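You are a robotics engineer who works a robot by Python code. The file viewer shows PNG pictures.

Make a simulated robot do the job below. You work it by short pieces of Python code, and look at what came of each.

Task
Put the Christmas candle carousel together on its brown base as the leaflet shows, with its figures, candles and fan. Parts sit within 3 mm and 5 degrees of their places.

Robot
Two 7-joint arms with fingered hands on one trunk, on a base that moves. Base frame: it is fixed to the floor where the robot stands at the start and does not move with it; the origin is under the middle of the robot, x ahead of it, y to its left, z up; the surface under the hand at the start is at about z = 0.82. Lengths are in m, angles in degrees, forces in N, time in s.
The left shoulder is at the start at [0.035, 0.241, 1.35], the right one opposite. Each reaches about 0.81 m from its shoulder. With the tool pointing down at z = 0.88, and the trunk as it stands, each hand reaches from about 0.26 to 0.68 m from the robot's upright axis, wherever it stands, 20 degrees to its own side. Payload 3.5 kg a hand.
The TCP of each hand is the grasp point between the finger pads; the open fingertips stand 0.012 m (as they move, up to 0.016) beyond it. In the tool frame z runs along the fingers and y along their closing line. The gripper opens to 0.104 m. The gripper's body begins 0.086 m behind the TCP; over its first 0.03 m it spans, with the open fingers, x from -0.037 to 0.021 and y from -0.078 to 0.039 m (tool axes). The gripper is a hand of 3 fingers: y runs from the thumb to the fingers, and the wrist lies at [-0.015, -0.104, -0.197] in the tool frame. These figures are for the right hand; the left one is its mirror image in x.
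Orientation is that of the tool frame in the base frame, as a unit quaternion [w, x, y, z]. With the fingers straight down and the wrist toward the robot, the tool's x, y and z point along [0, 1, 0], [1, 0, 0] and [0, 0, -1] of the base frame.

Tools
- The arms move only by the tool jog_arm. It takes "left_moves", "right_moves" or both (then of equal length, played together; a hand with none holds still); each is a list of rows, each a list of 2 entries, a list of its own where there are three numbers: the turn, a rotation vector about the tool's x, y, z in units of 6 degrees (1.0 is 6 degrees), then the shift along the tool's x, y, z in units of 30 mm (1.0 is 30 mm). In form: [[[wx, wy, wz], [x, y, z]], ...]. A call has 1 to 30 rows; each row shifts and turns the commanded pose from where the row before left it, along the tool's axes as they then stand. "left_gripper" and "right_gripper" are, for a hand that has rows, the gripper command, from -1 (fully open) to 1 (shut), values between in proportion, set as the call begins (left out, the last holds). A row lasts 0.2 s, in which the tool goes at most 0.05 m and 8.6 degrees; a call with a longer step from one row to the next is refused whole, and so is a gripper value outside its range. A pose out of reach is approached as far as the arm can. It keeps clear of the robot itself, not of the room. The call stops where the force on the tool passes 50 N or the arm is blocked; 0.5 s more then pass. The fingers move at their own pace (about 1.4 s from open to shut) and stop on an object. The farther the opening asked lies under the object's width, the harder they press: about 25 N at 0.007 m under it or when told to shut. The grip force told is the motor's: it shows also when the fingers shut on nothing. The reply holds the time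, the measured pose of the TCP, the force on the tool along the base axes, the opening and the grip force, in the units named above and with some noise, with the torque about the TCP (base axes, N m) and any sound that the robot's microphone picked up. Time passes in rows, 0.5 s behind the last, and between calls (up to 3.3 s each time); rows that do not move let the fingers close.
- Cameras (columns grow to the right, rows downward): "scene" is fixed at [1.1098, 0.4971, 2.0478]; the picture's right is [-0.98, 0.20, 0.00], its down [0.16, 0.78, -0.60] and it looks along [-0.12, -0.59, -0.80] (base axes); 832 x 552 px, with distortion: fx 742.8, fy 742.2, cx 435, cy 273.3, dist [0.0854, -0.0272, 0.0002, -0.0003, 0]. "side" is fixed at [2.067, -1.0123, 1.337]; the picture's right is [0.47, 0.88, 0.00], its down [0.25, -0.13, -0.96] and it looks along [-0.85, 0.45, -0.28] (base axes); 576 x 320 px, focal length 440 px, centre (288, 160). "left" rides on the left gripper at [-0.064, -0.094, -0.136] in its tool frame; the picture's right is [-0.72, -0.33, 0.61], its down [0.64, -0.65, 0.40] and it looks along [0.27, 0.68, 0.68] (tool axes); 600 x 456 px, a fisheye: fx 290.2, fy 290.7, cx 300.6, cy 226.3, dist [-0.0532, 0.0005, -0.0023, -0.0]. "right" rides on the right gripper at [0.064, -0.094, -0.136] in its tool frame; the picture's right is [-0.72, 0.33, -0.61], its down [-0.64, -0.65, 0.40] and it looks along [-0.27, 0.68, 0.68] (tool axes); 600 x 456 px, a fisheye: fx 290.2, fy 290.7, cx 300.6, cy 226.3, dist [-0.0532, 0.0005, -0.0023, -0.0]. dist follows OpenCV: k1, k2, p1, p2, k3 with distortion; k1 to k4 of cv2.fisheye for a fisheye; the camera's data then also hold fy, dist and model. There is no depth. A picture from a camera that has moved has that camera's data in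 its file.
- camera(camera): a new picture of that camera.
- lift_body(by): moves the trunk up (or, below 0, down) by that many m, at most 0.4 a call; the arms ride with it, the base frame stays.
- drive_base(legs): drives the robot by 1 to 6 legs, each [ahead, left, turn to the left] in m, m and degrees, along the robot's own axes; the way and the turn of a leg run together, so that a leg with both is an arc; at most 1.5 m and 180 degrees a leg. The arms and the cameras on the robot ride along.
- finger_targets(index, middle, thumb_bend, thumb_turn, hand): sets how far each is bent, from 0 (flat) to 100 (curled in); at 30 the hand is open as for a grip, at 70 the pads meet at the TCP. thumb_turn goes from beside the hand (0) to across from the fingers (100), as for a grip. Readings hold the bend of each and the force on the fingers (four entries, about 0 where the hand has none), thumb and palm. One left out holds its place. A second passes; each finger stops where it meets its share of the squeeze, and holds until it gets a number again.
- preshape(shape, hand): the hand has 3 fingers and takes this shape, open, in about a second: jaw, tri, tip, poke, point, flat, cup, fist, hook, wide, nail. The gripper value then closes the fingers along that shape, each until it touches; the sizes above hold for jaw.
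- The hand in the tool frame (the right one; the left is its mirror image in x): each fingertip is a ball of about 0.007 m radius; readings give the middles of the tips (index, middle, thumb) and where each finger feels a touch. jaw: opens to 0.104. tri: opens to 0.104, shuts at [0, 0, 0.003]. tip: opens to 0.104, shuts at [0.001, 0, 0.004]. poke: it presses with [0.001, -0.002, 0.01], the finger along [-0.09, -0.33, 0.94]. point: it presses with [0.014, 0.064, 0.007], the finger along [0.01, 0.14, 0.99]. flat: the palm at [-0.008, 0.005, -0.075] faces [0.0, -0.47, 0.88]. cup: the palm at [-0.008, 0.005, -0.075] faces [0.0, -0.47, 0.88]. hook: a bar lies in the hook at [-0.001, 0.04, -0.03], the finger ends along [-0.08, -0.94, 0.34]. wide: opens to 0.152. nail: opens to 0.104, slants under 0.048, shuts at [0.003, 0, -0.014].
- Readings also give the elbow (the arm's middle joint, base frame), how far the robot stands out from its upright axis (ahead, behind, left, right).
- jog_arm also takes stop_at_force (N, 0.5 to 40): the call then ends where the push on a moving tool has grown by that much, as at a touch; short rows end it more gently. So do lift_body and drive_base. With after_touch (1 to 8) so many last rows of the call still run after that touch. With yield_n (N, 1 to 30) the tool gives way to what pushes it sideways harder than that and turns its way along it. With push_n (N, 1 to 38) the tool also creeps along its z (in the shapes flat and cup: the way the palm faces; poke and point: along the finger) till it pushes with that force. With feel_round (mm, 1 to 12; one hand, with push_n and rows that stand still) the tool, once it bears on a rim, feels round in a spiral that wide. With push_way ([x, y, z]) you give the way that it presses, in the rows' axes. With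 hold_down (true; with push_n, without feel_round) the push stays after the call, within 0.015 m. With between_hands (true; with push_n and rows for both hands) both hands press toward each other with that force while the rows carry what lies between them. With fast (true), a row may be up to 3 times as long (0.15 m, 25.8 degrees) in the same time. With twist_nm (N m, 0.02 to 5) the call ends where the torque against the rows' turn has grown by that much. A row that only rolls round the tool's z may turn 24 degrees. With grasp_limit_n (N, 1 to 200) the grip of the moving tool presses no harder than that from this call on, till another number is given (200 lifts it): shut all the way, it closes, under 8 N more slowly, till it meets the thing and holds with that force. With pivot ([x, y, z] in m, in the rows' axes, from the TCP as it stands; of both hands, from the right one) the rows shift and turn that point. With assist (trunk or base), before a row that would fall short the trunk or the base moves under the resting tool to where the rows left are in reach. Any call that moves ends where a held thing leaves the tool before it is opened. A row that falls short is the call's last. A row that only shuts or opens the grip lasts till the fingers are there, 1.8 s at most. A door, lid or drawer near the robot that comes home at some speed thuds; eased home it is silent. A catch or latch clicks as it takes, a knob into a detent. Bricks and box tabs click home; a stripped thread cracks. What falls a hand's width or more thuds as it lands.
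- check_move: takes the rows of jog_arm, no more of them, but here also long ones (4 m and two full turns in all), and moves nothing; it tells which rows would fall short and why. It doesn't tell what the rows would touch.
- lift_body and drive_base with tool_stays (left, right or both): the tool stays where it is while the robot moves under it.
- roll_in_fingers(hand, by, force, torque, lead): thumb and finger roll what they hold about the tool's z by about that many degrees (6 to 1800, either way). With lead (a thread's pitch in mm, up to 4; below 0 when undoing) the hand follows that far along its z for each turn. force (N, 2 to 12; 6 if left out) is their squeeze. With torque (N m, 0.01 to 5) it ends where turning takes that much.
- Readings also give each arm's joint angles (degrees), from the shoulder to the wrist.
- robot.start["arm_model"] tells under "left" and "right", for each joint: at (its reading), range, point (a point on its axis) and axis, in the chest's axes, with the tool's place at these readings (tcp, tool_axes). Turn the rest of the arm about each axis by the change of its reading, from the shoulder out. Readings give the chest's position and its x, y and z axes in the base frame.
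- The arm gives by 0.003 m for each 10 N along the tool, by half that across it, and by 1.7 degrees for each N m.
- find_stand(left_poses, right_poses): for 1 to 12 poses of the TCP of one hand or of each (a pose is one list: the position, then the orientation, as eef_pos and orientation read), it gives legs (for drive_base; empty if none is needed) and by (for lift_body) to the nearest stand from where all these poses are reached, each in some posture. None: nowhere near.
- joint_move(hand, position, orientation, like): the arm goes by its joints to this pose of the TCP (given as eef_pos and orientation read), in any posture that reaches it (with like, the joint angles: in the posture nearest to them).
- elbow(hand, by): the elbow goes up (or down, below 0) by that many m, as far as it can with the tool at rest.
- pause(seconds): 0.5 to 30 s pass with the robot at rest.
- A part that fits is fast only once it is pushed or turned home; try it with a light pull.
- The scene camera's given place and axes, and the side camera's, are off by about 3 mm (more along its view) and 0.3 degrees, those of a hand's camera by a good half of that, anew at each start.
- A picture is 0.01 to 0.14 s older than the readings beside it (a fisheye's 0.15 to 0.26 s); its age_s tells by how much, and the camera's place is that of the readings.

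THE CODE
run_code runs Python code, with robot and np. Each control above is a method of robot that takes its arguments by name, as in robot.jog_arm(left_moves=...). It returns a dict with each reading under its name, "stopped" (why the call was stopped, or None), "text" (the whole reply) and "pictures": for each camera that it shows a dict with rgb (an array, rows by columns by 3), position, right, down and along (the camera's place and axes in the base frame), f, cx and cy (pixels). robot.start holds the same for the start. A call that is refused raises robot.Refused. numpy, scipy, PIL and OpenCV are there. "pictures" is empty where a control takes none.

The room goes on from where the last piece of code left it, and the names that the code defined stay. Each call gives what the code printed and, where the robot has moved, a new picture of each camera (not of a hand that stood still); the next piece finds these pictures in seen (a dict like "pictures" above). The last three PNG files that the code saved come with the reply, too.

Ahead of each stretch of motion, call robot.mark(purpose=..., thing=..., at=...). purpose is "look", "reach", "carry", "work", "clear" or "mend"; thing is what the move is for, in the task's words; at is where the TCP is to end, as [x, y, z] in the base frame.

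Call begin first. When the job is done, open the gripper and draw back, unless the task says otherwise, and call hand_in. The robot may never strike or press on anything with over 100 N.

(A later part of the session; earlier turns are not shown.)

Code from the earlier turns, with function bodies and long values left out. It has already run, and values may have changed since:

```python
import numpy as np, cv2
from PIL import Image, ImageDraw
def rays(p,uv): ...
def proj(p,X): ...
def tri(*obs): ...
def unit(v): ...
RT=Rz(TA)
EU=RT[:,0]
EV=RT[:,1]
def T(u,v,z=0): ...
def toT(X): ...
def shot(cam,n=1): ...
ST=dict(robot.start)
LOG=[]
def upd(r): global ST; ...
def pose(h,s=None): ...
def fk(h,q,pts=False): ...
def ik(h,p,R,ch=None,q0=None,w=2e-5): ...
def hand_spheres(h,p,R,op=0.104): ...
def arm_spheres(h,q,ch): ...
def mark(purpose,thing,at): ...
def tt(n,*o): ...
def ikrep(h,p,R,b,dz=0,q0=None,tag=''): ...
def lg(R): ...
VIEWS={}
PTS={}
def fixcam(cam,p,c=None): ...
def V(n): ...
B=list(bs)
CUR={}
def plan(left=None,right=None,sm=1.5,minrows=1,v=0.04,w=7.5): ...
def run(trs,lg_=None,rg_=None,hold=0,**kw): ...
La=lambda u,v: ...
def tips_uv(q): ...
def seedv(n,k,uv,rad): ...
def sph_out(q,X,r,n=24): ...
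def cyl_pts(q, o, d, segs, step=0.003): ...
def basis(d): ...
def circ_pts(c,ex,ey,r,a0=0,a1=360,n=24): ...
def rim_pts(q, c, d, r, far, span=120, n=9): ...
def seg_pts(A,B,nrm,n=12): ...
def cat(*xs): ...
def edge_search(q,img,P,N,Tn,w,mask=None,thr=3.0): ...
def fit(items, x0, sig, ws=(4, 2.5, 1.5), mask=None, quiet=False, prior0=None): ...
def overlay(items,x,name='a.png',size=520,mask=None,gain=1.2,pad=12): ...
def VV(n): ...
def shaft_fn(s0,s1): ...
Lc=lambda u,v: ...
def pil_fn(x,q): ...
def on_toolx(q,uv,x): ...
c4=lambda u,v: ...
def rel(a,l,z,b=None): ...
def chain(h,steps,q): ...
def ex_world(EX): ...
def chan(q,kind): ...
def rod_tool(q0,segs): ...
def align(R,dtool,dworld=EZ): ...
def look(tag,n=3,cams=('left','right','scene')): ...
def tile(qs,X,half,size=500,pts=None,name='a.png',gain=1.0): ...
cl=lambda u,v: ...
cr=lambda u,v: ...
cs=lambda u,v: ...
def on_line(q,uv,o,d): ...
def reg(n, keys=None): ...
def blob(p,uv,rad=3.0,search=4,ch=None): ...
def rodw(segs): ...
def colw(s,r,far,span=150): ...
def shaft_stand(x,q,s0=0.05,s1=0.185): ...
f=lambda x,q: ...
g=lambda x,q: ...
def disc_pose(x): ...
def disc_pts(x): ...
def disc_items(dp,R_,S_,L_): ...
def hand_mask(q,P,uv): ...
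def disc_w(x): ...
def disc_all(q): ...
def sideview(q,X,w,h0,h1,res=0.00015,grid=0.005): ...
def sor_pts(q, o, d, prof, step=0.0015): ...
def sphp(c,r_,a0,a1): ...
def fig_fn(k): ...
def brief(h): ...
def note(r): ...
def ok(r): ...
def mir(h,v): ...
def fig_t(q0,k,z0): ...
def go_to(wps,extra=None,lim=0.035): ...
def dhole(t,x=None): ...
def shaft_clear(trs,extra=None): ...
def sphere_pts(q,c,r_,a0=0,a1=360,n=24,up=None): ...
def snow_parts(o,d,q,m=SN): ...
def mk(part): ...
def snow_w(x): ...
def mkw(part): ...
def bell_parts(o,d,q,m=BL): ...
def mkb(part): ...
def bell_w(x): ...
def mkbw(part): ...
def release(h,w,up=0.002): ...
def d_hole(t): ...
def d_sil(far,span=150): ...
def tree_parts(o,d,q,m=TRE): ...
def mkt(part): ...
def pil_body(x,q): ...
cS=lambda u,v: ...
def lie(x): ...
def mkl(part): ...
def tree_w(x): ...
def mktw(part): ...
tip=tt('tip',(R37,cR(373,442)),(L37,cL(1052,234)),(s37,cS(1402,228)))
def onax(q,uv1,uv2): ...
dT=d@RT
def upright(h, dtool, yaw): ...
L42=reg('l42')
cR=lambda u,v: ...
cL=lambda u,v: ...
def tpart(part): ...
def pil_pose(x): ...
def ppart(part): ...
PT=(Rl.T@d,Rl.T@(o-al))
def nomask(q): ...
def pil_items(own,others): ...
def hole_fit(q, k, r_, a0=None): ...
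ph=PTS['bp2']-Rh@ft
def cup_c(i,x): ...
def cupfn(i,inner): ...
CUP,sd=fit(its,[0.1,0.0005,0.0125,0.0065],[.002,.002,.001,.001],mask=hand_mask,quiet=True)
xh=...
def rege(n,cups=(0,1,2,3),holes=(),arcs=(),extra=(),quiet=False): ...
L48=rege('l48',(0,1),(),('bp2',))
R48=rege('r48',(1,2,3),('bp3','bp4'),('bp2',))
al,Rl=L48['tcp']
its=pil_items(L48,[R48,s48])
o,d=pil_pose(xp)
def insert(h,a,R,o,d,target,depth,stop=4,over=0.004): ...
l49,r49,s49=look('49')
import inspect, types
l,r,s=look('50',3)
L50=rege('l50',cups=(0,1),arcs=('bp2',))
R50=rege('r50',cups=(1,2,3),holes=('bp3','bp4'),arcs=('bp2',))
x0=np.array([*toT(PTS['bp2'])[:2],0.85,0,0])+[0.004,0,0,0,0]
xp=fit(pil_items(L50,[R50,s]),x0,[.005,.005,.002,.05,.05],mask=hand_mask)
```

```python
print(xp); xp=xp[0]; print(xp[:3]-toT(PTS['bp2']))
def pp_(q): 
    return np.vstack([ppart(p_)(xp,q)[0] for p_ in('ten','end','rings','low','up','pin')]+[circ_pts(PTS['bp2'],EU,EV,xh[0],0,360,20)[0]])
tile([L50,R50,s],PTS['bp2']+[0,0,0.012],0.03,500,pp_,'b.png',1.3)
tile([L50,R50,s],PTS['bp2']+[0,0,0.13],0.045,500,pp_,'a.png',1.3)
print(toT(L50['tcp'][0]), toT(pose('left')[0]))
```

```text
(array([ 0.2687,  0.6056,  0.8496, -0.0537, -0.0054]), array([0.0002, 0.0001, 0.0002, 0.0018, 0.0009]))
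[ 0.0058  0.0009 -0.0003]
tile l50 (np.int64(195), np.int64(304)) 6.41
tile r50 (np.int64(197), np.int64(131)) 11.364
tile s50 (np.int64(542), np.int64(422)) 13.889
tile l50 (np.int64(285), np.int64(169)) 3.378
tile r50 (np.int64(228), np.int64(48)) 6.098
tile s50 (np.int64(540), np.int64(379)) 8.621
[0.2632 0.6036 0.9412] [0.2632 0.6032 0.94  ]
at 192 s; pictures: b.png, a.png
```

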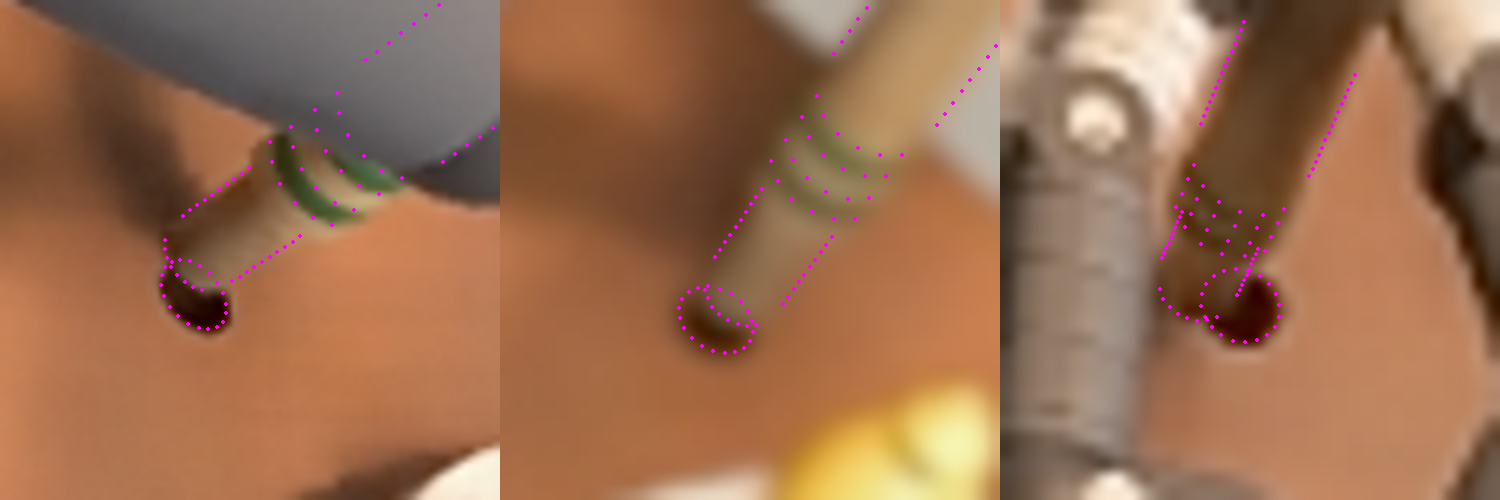

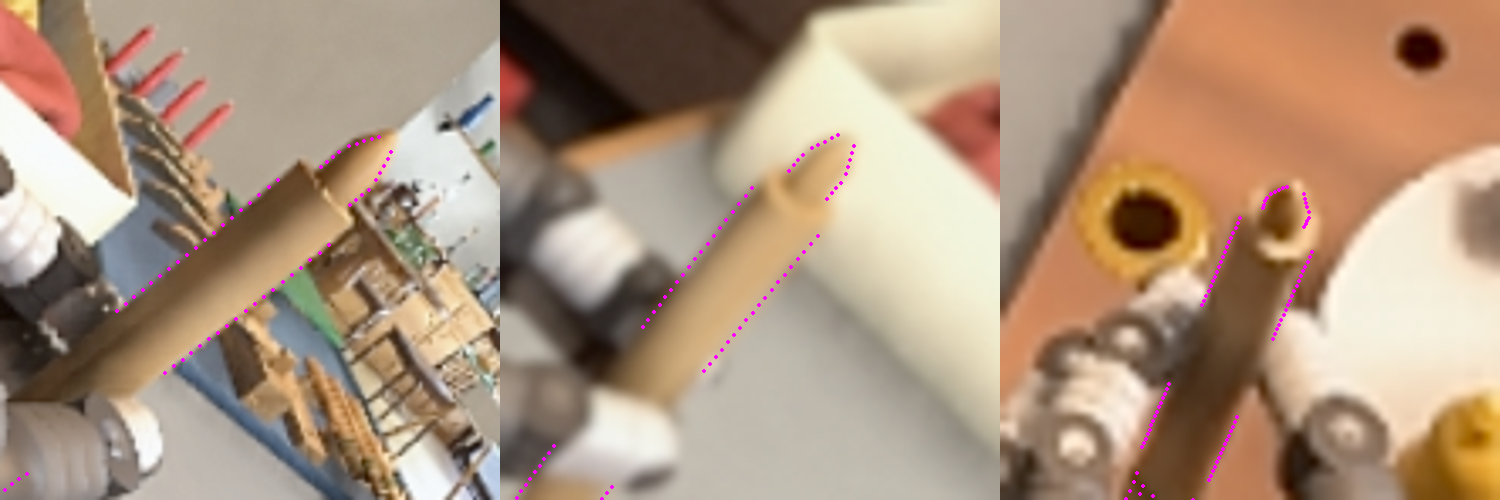

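```python
for e in LOG[-9:]:
    print(e['clock'],e['left_gripper_width'],e['left_finger_force'],e['left_bend'],e['left_finger forces'],np.array(e['left_fingertips']).round(4).tolist(),e.get('left_touch'),np.round(e['left_ft_force'],1))
print(robot.start['text'][:3000])
```

```text
175.8 0.0098 11.5 [67.0, 66.0, 66.0, 100.0] [7.7, 3.7, 0.0, 0.0, 11.4, 0.0] [[-0.0062, 0.0116, 0.0037], [0.0106, 0.0117, 0.0036], [-0.0012, -0.011, 0.0019]] [[-0.0054, 0.0068, 0.0027], [0.0108, 0.0071, 0.0027], [-0.001, -0.0058, 0.0018]] [-0.3 -0.5 -0.1]
177.2 0.0105 13.7 [67.0, 66.0, 66.0, 100.0] [7.9, 3.4, 0.1, 0.0, 11.3, 0.0] [[-0.0062, 0.0116, 0.0037], [0.0106, 0.0117, 0.0036], [-0.0012, -0.011, 0.0019]] [[-0.0056, 0.007, 0.0018], [0.01, 0.0074, 0.0025], [-0.0005, -0.0061, 0.002]] [0.2 0.2 0.1]
179.7 0.01 10.9 [67.0, 66.0, 66.0, 100.0] [6.2, 3.2, 0.0, 0.1, 9.2, 0.1] [[-0.0062, 0.0116, 0.0037], [0.0106, 0.0117, 0.0036], [-0.0001, -0.0107, 0.0022]] [[-0.006, 0.0071, 0.0029], [0.0105, 0.0069, 0.0014], [-0.0006, -0.007, 0.0023]] [0.2 0.5 0. ]
182.8 0.0099 11.6 [67.0, 67.0, 66.0, 100.0] [6.3, 3.1, 0.0, 0.0, 9.2, 0.0] [[-0.0057, 0.011, 0.004], [0.0106, 0.0117, 0.0036], [-0.0009, -0.0109, 0.002]] [[-0.0063, 0.0071, 0.0024], [0.0103, 0.0071, 0.0019], [0.0004, -0.0062, 0.0026]] [ 0.4 -0.2 -0.4]
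183.7 0.0099 10.8 [67.0, 67.0, 66.0, 100.0] [6.2, 3.0, 0.0, 0.1, 9.2, 0.1] [[-0.0057, 0.011, 0.004], [0.0106, 0.0117, 0.0036], [-0.0009, -0.0109, 0.002]] [[-0.0054, 0.0067, 0.003], [0.0102, 0.0071, 0.0019], [0.0008, -0.0062, 0.0014]] [ 0.   0.8 -0.6]
184.6 0.0099 10.9 [67.0, 67.0, 66.0, 100.0] [6.3, 3.1, 0.0, 0.1, 9.3, 0.0] [[-0.0057, 0.011, 0.004], [0.0106, 0.0117, 0.0036], [-0.0009, -0.0109, 0.002]] [[-0.0062, 0.0063, 0.0026], [0.011, 0.0067, 0.0018], [-0.0002, -0.0063, 0.0021]] [-0.3 -0.6  0.2]
188.3 0.0099 10.4 [67.0, 67.0, 66.0, 100.0] [6.2, 3.5, 0.0, 0.1, 9.6, 0.1] [[-0.0057, 0.011, 0.004], [0.0106, 0.0117, 0.0036], [0.0005, -0.0106, 0.0017]] [[-0.0049, 0.0069, 0.0035], [0.0106, 0.0075, 0.0018], [-0.0004, -0.0066, 0.0021]] [-0.3 -0.6 -1.3]
190.6 0.0099 11.3 [67.0, 67.0, 66.0, 100.0] [6.2, 3.3, 0.1, 0.1, 9.5, 0.1] [[-0.0057, 0.011, 0.004], [0.0106, 0.0117, 0.0036], [0.0005, -0.0106, 0.0017]] [[-0.0056, 0.0068, 0.0025], [0.0109, 0.0068, 0.0018], [-0.0002, -0.0057, 0.0017]] [ 0.7  0.1 -0.6]
192.5 0.01 14.9 [67.0, 66.0, 66.0, 100.0] [7.8, 4.7, 0.0, 0.1, 12.8, 0.1] [[-0.0067, 0.0105, 0.0041], [0.0106, 0.0117, 0.0036], [0.0005, -0.0106, 0.0017]] [[-0.0062, 0.0072, 0.0025], [0.0109, 0.008, 0.0029], [-0.0002, -0.006, 0.0012]] [ 0.2 -0.4  1.4]
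clock: 0.0
left_eef_pos: [0.3179, 0.1375, 1.0144]
left_orientation: [0.0, 0.707, 0.707, 0.0]
left_ft_force: [-0.1, -1.0, 0.3]
left_moment: [-0.02, 0.03, 0.03]
left_gripper_width: 0.1037
left_finger_force: 0.0
left_shape: jaw
left_bend: [30.0, 30.0, 30.0, 97.0]
left_finger forces: [0.0, 0.0, 0.0, 0.0, 0.1, 0.0]
left_fingertips: [[-0.0057, 0.0585, 0.0024], [0.0113, 0.0591, 0.0049], [-0.0002, -0.0589, 0.0022]]
left_joint angles: [-7.3, 4.3, -25.7, 142.3, -15.7, -97.3, 19.1]
left_elbow: [0.0093, 0.2519, 1.0456]
right_eef_pos: [0.3869, -0.1304, 1.091]
right_orientation: [0.001, 0.708, 0.706, 0.0]
right_ft_force: [-0.1, 0.0, -0.3]
right_moment: [-0.01, 0.01, 0.0]
right_gripper_width: 0.1036
right_finger_force: 0.0
right_shape: jaw
right_bend: [30.0, 30.0, 30.0, 97.0]
right_finger forces: [0.0, 0.0, 0.0, 0.0, 0.0, 0.0]
right_fingertips: [[0.0059, 0.0578, 0.0029], [-0.0101, 0.0596, 0.0033], [-0.001, -0.0591, 0.0023]]
right_joint angles: [18.6, 4.0, -24.7, 135.8, -5.6, -115.2, 22.1]
right_elbow: [0.1432, -0.2509, 1.0672]
trunk travel left (down, up): [-0.445, 0.309]
robot x, y, heading: [0.0003, 0.002, 0.2]
stands out: [0.464, 0.24, 0.318, 0.316]
chest position: [0.0146, -0.0002, 1.3499]
chest axes: [[0.9992, 0.0, -0.0409], [0.0, 1.0, 0.0], [0.0409, 0.0, 0.9992]]
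at 192 s; pictures: none, as the robot has not moved
```

```python
a,R=L50['tcp']; o,d=pil_pose(xp); dt=R.T@d; ft=R.T@(o-a); print(dt,ft)
Rh=align(R,dt); ph=PTS['bp2']-Rh@ft+[0,0,0.0025]
mark('mend','pillar',ph)
r=robot.finger_targets(thumb_bend=74,hand='left'); upd(r); brief('left'); ok(r)
CUR['left']=(a,R)
trs=plan(left=[(a+[0,0,0.0025],R,0.003),(ph,Rh,0.004)],w=2,sm=0.7)
r=run(trs,hold=2); brief('left')
l,r_,s=look('51',3)
L51=rege('l51',cups=(0,1),arcs=('bp2',)); R51=rege('r51',cups=(1,2,3),holes=('bp3','bp4'),arcs=('bp2',))
x0=np.array([*toT(PTS['bp2'])[:2],0.852,0,0])
xp=fit(pil_items(L51,[R51,s]),x0,[.005,.005,.002,.05,.05],ws=(6,4,2.5,1.5),mask=hand_mask)[0]
print(xp, xp[:3]-toT(PTS['bp2']))
tile([L51,R51,s],PTS['bp2']+[0,0,0.012],0.03,500,pp_,'b.png',1.3)
```

```text
[-0.9983 -0.0456 -0.0376] [0.0915 0.0053 0.0023]
left w 0.0079 g 11.9 ff [7.7, 4.6, 0.0, 0.0, 11.6, 0.0] tips [[-0.0066, 0.01, 0.004], [0.0121, 0.0124, 0.0039], [0.0007, -0.0133, 0.0043]] touch [[-0.0077, 0.006, 0.0019], [0.0124, 0.0064, 0.0026], [0.0002, -0.0072, 0.0019]] F [ 0.1 -0.1  1.2]
left miss mm [-0.2  1.8 -2.3] deg [ 0.1  0.1 -0.1]
left w 0.0079 g 11.6 ff [7.6, 4.4, 0.0, 0.0, 11.5, 0.0] tips [[-0.0066, 0.01, 0.004], [0.0121, 0.0124, 0.0039], [0.0007, -0.0133, 0.0043]] touch [[-0.006, 0.0054, 0.0031], [0.012, 0.0069, 0.0033], [-0.0007, -0.0069, 0.002]] F [-0.3  0.5 -0.2]
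rege l51 [-0.4 -0.5  0.5] [-0.12  0.02 -0.  ] ['7/24', '19/24', '13/20']
rege r51 [-0.5 -0.1 -0.7] [-0.05  0.09  0.11] ['18/24', '19/24', '17/24', '18/20', '2/20', '0/20']
fit ['19/20 0.22', '4/8 0.19', '22/24 0.23', '37/38 0.15', '11/18 0.54', '17/20 0.55', '29/30 0.22', '33/38 0.13', '0/8 1.08', '17/18 0.39', '17/24 0.28', '34/38 0.28']
[ 0.2628  0.6041  0.8512 -0.0127 -0.0061] [-0.     -0.0006  0.0012]
tile l51 (np.int64(195), np.int64(300)) 6.579
tile r51 (np.int64(197), np.int64(132)) 11.364
tile s51 (np.int64(542), np.int64(422)) 13.889
at 195 s; pictures: scene, side, b.png
```

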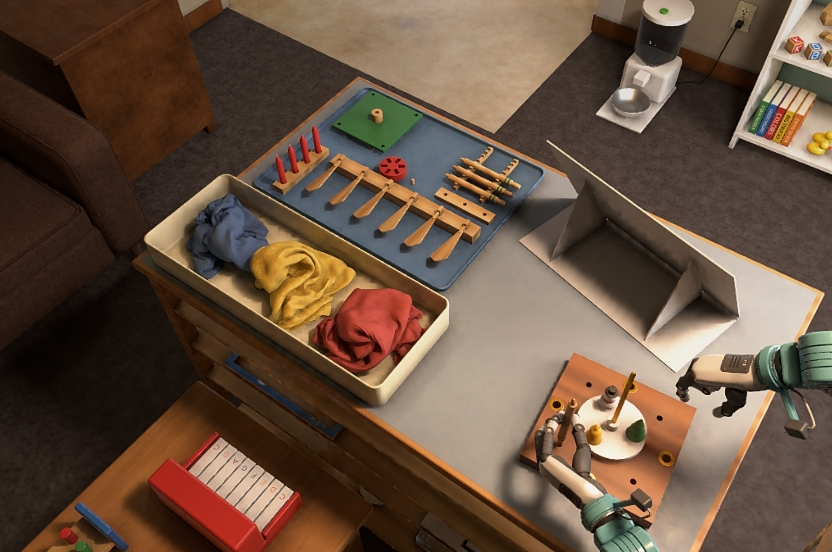

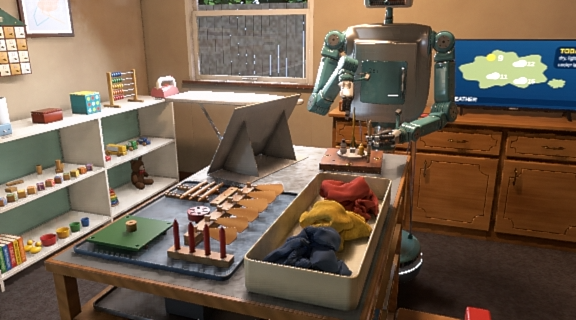

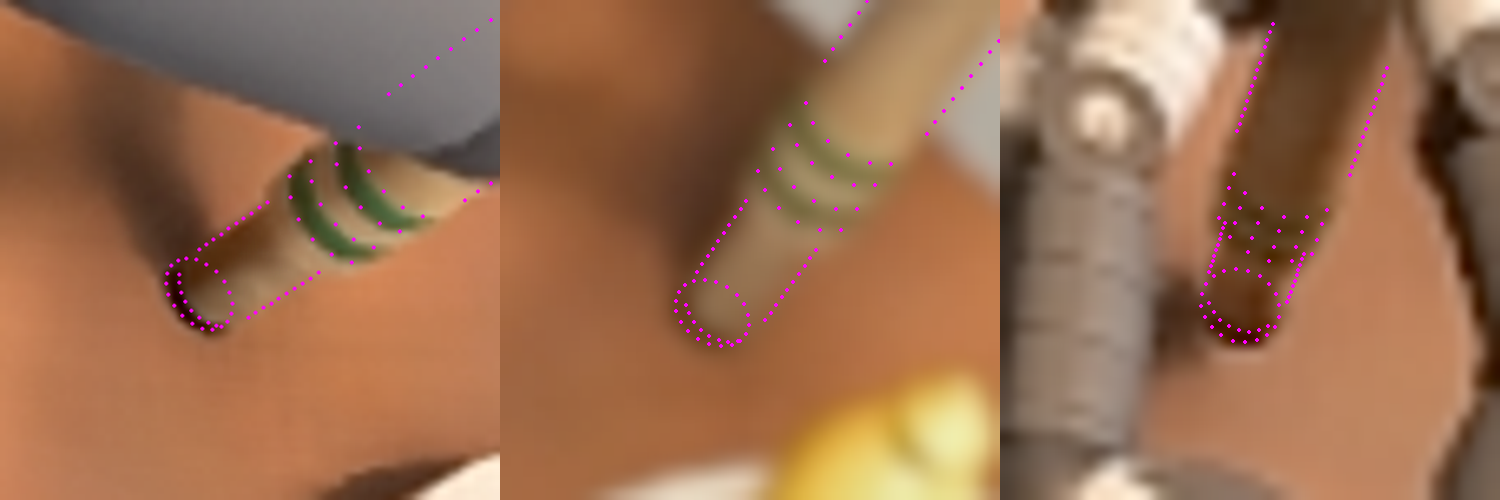

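```python
a,R=L51['tcp']; o,d=pil_pose(xp)
mark('carry','pillar',a-[0,0,0.024])
CUR['left']=(a,R); dt=R.T@d; ft=R.T@(o-a); Rh=align(R,dt); tgt=PTS['bp2']-0.0002*EV; ph=tgt-Rh@ft
trs=plan(left=[(ph+[0,0,0.0005],Rh,0.001),(ph-[0,0,0.004],None,0.0018),(ph-[0,0,0.026],None,0.0035)],w=2,sm=1)
r=run(trs,stop_at_force=6); brief('left'); p_,R_n=pose('left'); print('end-hole',((p_+R_n@ft-tgt)@RT).round(4),'M',(np.array(ST['left_moment'])@RT).round(2),r['stopped'])
l,r_,s=look('52',2)
tile([l,r_,s],PTS['bp2']+[0,0,0.012],0.03,500,None,'b.png',1.3)
```

```text
left miss mm [ 2.9 -0.7 22.9] deg [-0.  -0.3 -0.2]
STOPPED stopped in row 7 (left hand): the force on the tool changed by as much as was asked; the c
left w 0.0 g 0.1 ff [0.0, 0.1, 0.1, 0.0, 0.0, 0.1] tips [[-0.0068, 0.0052, 0.0014], [0.0109, 0.0072, 0.0025], [0.0004, -0.0029, 0.0024]] touch None F [ 1.1 -0.4  0. ]
end-hole [ 0.0034 -0.0008 -0.0031] M [ 0.   -0.01  0.01] stopped in row 7 (left hand): the force on the tool changed by as much as was asked; the commanded pose now lies on the row's line, as far along as the tool got
tile l52 (np.int64(196), np.int64(300)) 6.41
tile r52 (np.int64(197), np.int64(132)) 11.364
tile s52 (np.int64(542), np.int64(422)) 13.889
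at 197 s; pictures: scene, left, side, b.png
```

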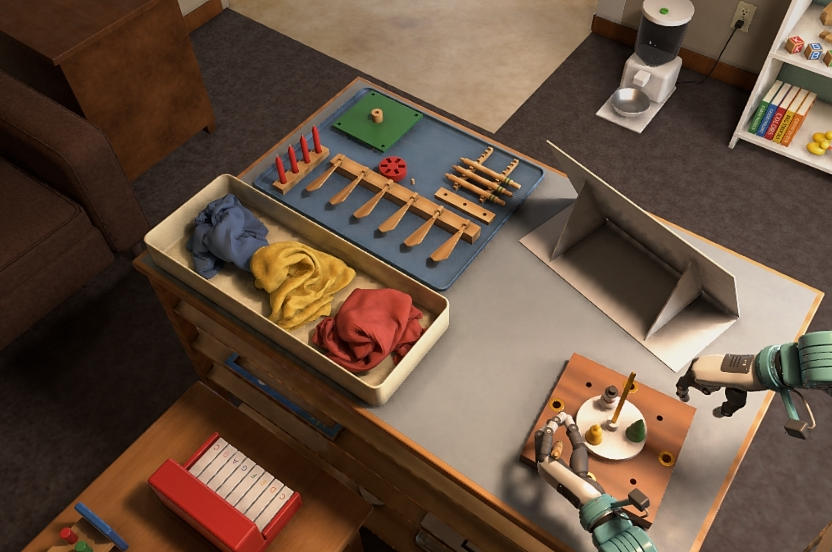

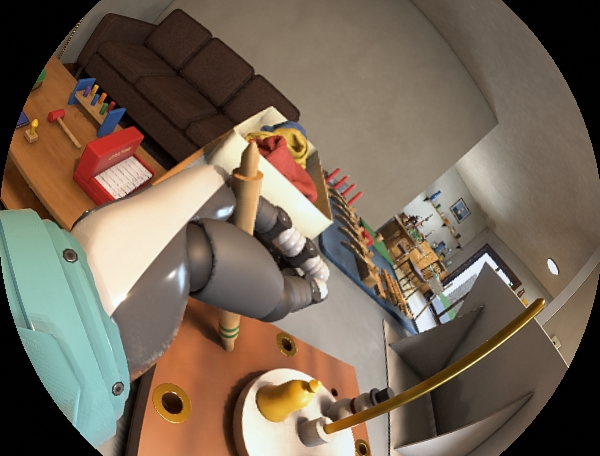

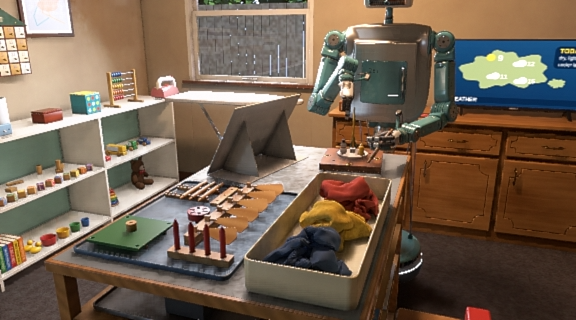

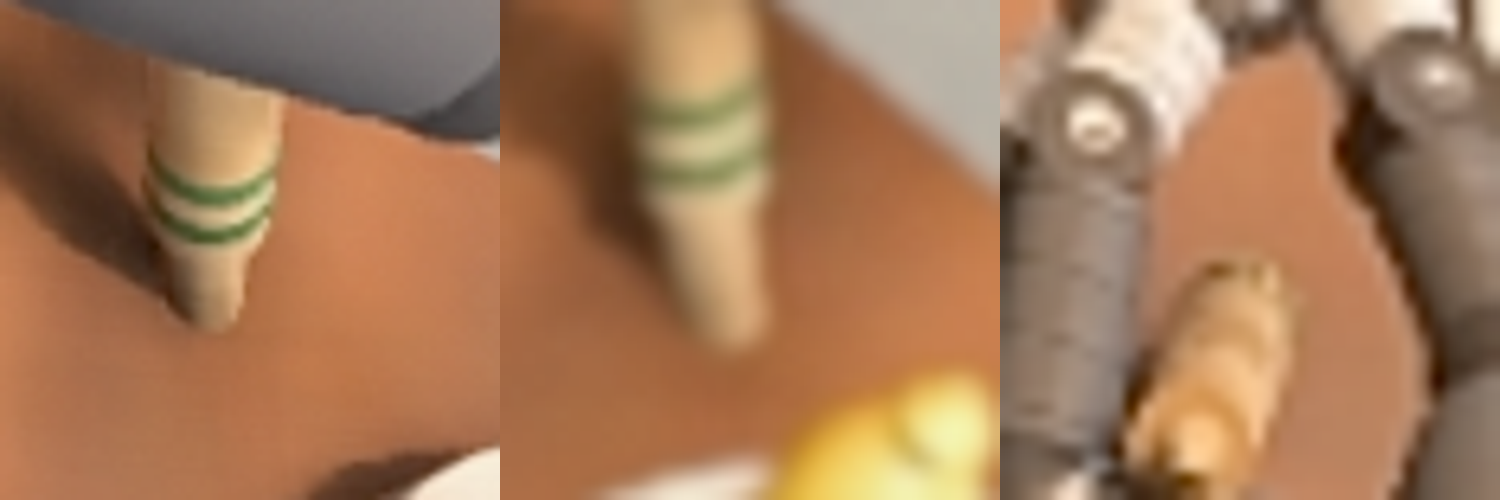

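```python
print(r['text'][:1500])
l,r_,s=look('53',3)
L53=rege('l53',cups=(0,1)); R53=rege('r53',cups=(1,2,3),holes=('bp3','bp4'))
d53=fixcam('side',shot('side',4)); d53['name']='d53'
tile([L53,R53,s,d53],PTS['bp2']+[0,0,0.07]+0.02*EV,0.11,450,None,'a.png',1.3)
Image.fromarray(r_['rgb'].astype(np.uint8)).resize((1200,912),Image.BICUBIC).save('b.png')
```

```text
clock: 196.7
left_eef_pos: [0.7947, 0.004, 0.9384]
left_orientation: [-0.372, -0.585, -0.419, 0.586]
left_ft_force: [0.5, -1.1, 0.0]
left_moment: [-0.01, -0.01, 0.01]
left_gripper_width: 0.0
left_finger_force: 0.1
left_shape: fingers
left_bend: [71.0, 71.0, 70.0, 100.0]
left_finger forces: [0.0, 0.1, 0.1, 0.0, 0.0, 0.1]
left_fingertips: [[-0.0068, 0.0052, 0.0014], [0.0109, 0.0072, 0.0025], [0.0004, -0.0029, 0.0024]]
left_joint angles: [11.0, 8.4, -28.9, 84.1, 15.9, 0.4, 86.1]
left_elbow: [0.697, 0.4939, 0.9818]
right_eef_pos: [0.5951, 0.0443, 0.9943]
right_orientation: [-0.001, 0.912, 0.409, 0.003]
right_ft_force: [-0.1, -0.3, 0.2]
right_moment: [-0.03, 0.0, -0.04]
right_gripper_width: 0.0353
right_finger_force: 0.1
right_shape: tip
right_bend: [55.0, 93.0, 57.0, 100.0]
right_finger forces: [0.0, 0.1, 0.1, 0.0, 0.0, 0.0]
right_fingertips: [[-0.0005, 0.0247, 0.0041], [-0.0088, -0.0041, -0.0468], [0.0001, -0.0259, 0.0027]]
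right_joint angles: [18.5, 12.7, -35.4, 138.2, -0.3, -110.3, 32.6]
right_elbow: [0.3053, 0.0884, 0.9956]
left joints allow a turn about the tool's z of: [70.0, -170.0]
trunk travel left (down, up): [-0.376, 0.378]
robot x, y, heading: [0.4198, 0.3875, -47.4]
stands out: [0.568, 0.24, 0.338, 0.362]
chest position: [0.4399, 0.3679, 1.2819]
chest axes: [[0.6748, -0.7342, -0.0748], [0.7363, 0.6766, 0.0], [0.0506, -0.055, 0.9972]]
stopped in row 7 (left hand): the force on the tool changed by as much as was asked; the commanded pose now lies on the row's line, as 
rege l53 [-1.1 -0.3  0.8] [ 0.03 -0.04  0.01] ['15/24', '18/24']
rege r53 [-0.2  0.2 -1.3] [0.03 0.   0.13] ['20/24', '20/24', '18/24', '12/20', '6/20']
tile l53 (np.int64(108), np.int64(126)) 1.433
tile r53 (np.int64(141), np.int64(25)) 2.557
tile s53 (np.int64(487), np.int64(364)) 3.169
tile d53 (np.int64(344), np.int64(115)) 7.5
at 197 s; pictures: a.png, b.png
```

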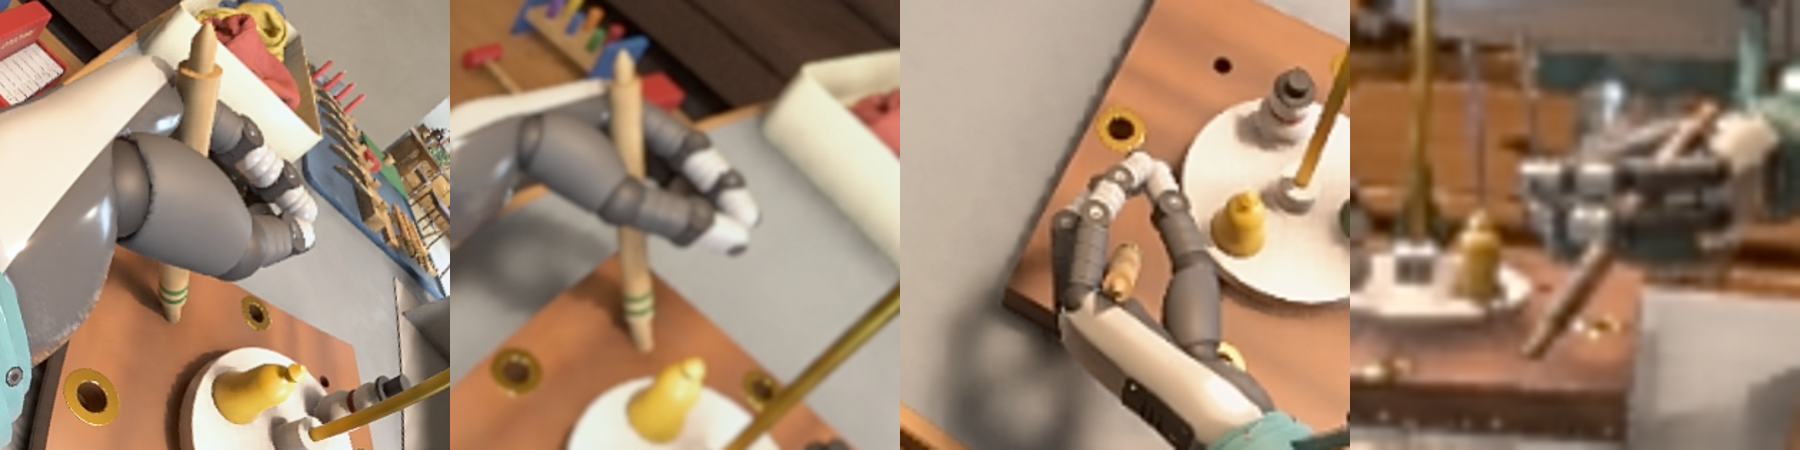

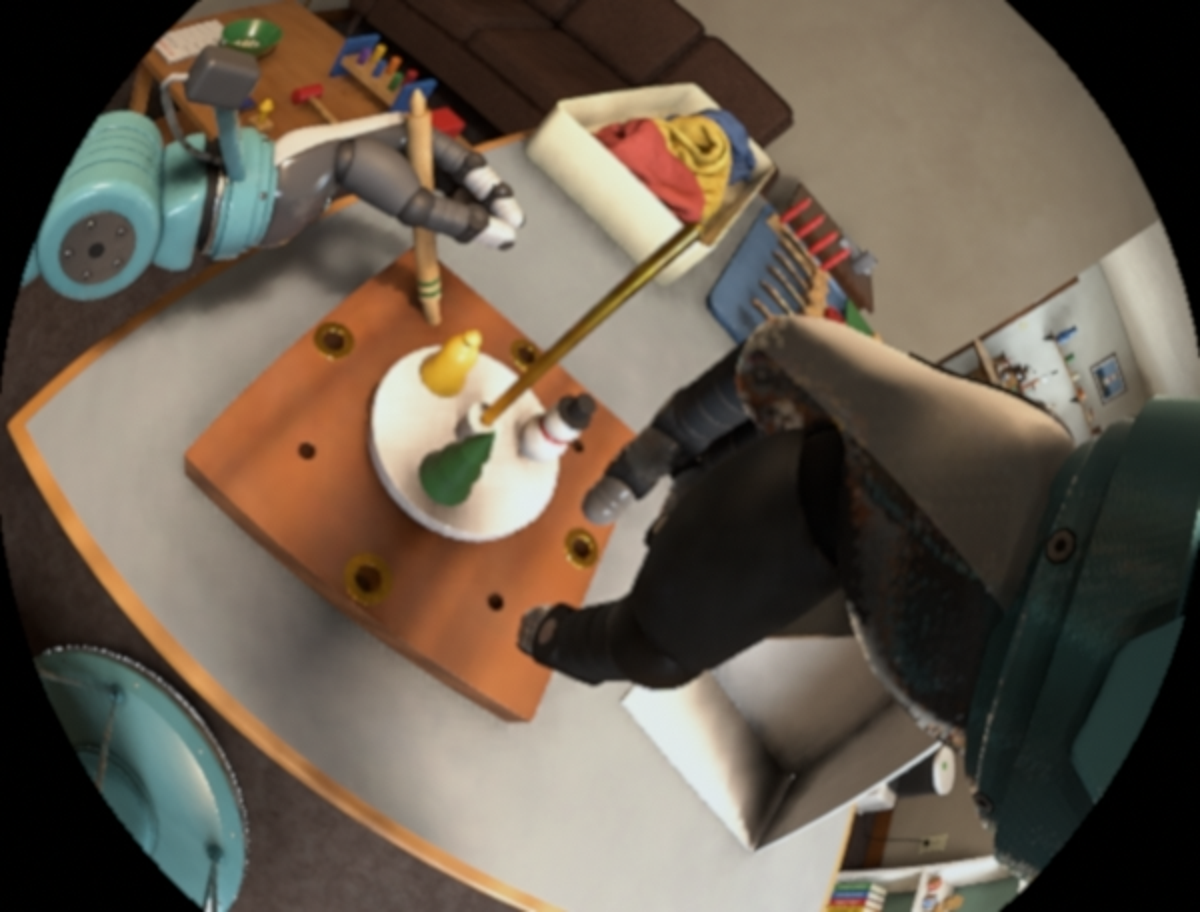

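```python
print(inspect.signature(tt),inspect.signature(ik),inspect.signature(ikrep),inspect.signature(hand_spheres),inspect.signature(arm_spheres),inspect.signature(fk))
tip=tri([L53,R53],[(251,142.7),(208.7,45.3)]); print(tip)
tip=tip[0] if isinstance(tip,tuple) else tip
d=unit(tip-PTS['bp2']); print(toT(tip),np.linalg.norm(tip-PTS['bp2']),d@RT)
dT=d@RT; x0=np.array([*toT(tip-0.162*d),dT[0]/dT[2],dT[1]/dT[2]]); print(x0)
L2_=nomask(L53)
its=[(L2_,'col',ppart('ten')),(L2_,'GR',ppart('rings')),(L2_,'col',ppart('pin')),(R53,'col',ppart('ten')),(R53,'col',ppart('low')),(R53,'GR',ppart('rings')),(R53,'col',ppart('pin')),(R53,'col',ppart('up'))]
xp=fit(its,x0,[.003,.003,.003,.05,.05],ws=(4,2.5,1.5))[0]; print(xp,xp[:3]-toT(PTS['bp2']))
tile([L53,R53,s,d53],PTS['bp2']+0.08*d,0.1,450,pp_,'a.png',1.3)
tile([L53,R53],PTS['bp2']+0.01*d,0.025,600,pp_,'b.png',1.3)
a,R=L53['tcp']; o,d=pil_pose(xp)
for s_ in(0,.05,.09,.11,.13,.1465,.162): print(s_,(R.T@(o+s_*d-a)).round(4),toT(o+s_*d))
```

```text
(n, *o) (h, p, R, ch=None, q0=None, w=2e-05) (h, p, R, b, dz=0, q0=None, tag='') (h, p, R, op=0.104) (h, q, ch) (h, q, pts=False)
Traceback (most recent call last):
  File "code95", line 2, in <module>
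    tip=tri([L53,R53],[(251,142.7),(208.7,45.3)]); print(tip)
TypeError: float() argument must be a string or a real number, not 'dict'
at 197 s; pictures: none, as the robot has not moved
```

```python
def tr2(*obs):
    A=np.zeros((3,3)); b=np.zeros(3); rs=[]
    for q,uv in obs:
        d=np.array(rays(q,np.array(uv,float))).reshape(-1,3)[0]; d=unit(d); M=np.eye(3)-np.outer(d,d); A+=M; b+=M@q['position']; rs.append((M,q['position']))
    X=np.linalg.solve(A,b); print('tri',toT(X).round(4),'miss mm',[round(float(np.linalg.norm(M@(X-p)))*1000,1) for M,p in rs]); return X
tip=tr2((L53,(251,142.7)),(R53,(208.7,45.3)))
d=unit(tip-PTS['bp2']); print(toT(tip),np.linalg.norm(tip-PTS['bp2']),d@RT)
dT=d@RT; x0=np.array([*toT(tip-0.162*d),dT[0]/dT[2],dT[1]/dT[2]]); print(x0)
L2_=nomask(L53)
its=[(L2_,'col',ppart('ten')),(L2_,'GR',ppart('rings')),(L2_,'col',ppart('pin')),(R53,'col',ppart('ten')),(R53,'col',ppart('low')),(R53,'GR',ppart('rings')),(R53,'col',ppart('pin')),(R53,'col',ppart('up'))]
xp=fit(its,x0,[.003,.003,.003,.05,.05],ws=(4,2.5,1.5))[0]; print(xp,xp[:3]-toT(PTS['bp2']))
tile([L53,R53,s,d53],PTS['bp2']+0.08*d,0.1,450,pp_,'a.png',1.3)
tile([L53,R53],PTS['bp2']+0.01*d,0.025,600,pp_,'b.png',1.3)
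a,R=L53['tcp']; o,d=pil_pose(xp)
for s_ in(0,.05,.09,.11,.13,.1465,.162): print(s_,(R.T@(o+s_*d-a)).round(4),toT(o+s_*d))
```

```text
tri [0.2446 0.6872 0.9821] miss mm [0.6, 0.6]
[0.2446 0.6872 0.9821] 0.1567945875144373 [-0.1165  0.5256  0.8427]
[ 0.2635  0.602   0.8456 -0.1383  0.6238]
fit ['11/20 0.33', '20/24 0.14', '7/18 0.87', '17/20 0.19', '19/30 0.72', '21/24 0.29', '18/18 0.26', '26/38 0.55']
[ 0.2632  0.6019  0.8475 -0.1493  0.6263] [ 0.0003 -0.0029 -0.0024]
tile l53 (np.int64(76), np.int64(118)) 1.442
tile r53 (np.int64(131), np.int64(25)) 2.812
tile s53 (np.int64(491), np.int64(384)) 3.462
tile d53 (np.int64(354), np.int64(118)) 8.333
tile l53 (np.int64(193), np.int64(304)) 9.091
tile r53 (np.int64(197), np.int64(135)) 16.667
0 [0.0918 0.0031 0.0042] [0.2632 0.6019 0.8475]
0.05 [ 0.0505  0.0062 -0.0238] [0.2569 0.6282 0.8896]
0.09 [ 0.0174  0.0086 -0.0461] [0.2519 0.6493 0.9232]
0.11 [ 0.0009  0.0098 -0.0573] [0.2494 0.6598 0.94  ]
0.13 [-0.0157  0.011  -0.0685] [0.2469 0.6704 0.9569]
0.1465 [-0.0293  0.012  -0.0777] [0.2448 0.6791 0.9707]
0.162 [-0.0421  0.0129 -0.0864] [0.2429 0.6872 0.9838]
at 197 s; pictures: a.png, b.png
```

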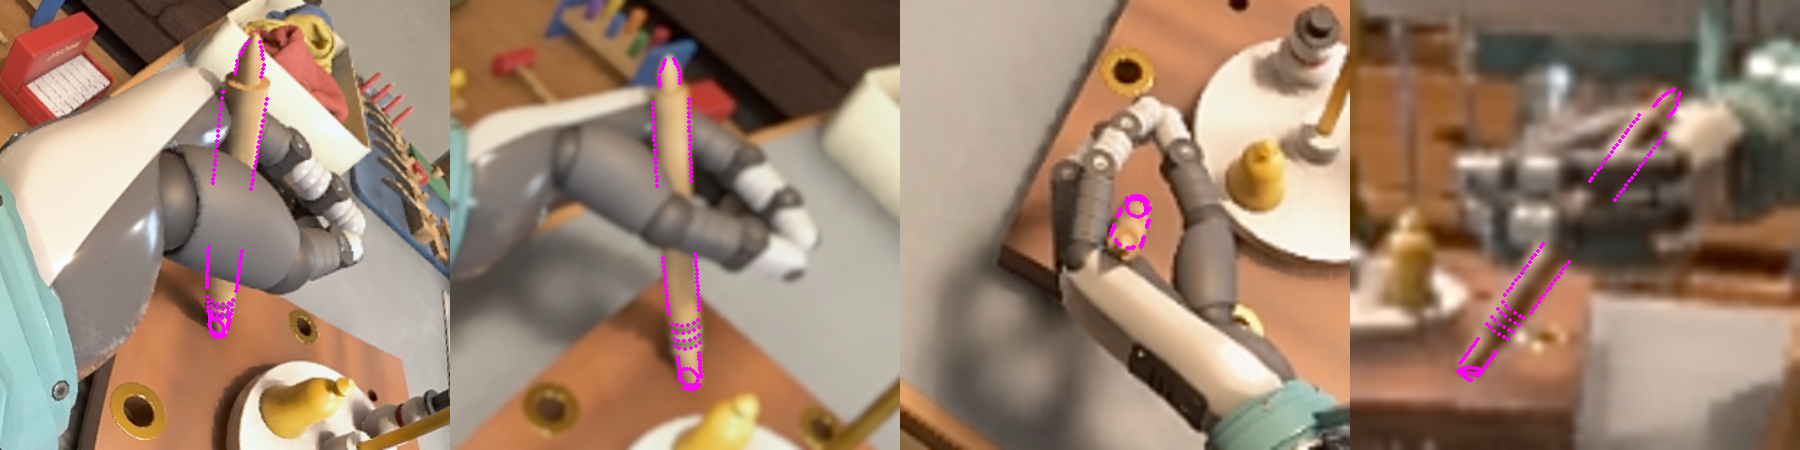

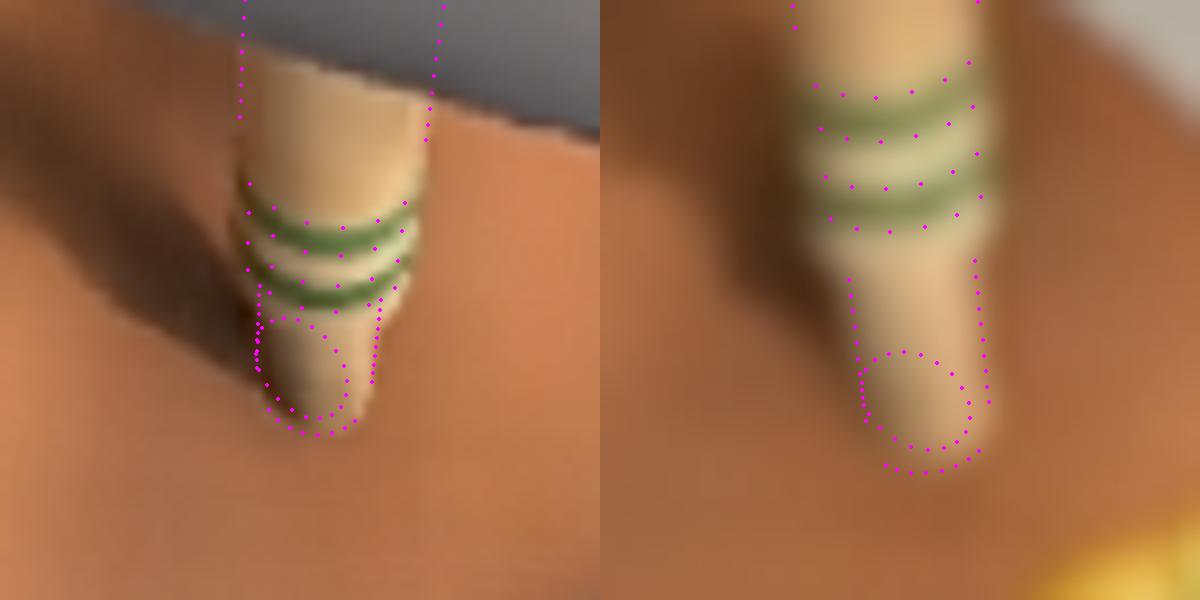

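```python
a1,R1=L51['tcp']; a3,R3_=L53['tcp']
print('ft',ft,'dt',dt)
print('planned',toT(ph),'L51',toT(a1),'L53',toT(a3),'reading',toT(pose('left')[0]))
print('foot if unslipped - hole',((a3+R3_@ft-PTS['bp2'])@RT).round(4),'axis',((R3_@dt)@RT).round(4))
print('rot err',np.degrees(lg(R3_@Rh.T)@RT) if True else 0)
print([k for k in VIEWS][-30:])
ts=[]
for q,X in((L48,T(0.2615,0.6048,0.865)),(R48,T(0.2615,0.6048,0.865)),(L42,T(0.645,0.085,0.8437))):
    uv=proj(q,X); print(uv)
tile([L48,R48],T(0.2615,0.6048,0.865),0.02,700,None,'a.png',1.3)
Image.fromarray(L42['rgb'].astype(np.uint8)).resize((1200,912),Image.BICUBIC).save('b.png')
```

```text
ft [0.0913 0.0052 0.0036] dt [-0.9974 -0.0603 -0.0386]
planned [0.2631 0.6048 0.9415] L51 [0.2619 0.6038 0.9427] L53 [0.2646 0.6037 0.9395] reading [0.266  0.604  0.9384]
foot if unslipped - hole [ 0.002  -0.0015 -0.002 ] axis [-0.0058  0.0024  1.    ]
rot err [-0.1358 -0.332  -0.1282]
['r21', 'l23', 'l26', 'r26', 'r27', 'l29', 'r29', 'l30', 'r37', 'l37', 'sc37', 'r38', 'r39', 'l42', 'l46', 'r46', 'l47', 'r47', 'l48', 'r48', 'l49', 'r49', 'l50', 'r50', 'l51', 'r51', 'l52', 'r52', 'l53', 'r53']
[231.7422 344.6027]
[219.4867 152.5366]
[253.0121 349.9653]
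tile l48 (np.int64(206), np.int64(319)) 13.462
tile r48 (np.int64(204), np.int64(138)) 23.333
at 197 s; pictures: a.png, b.png
```

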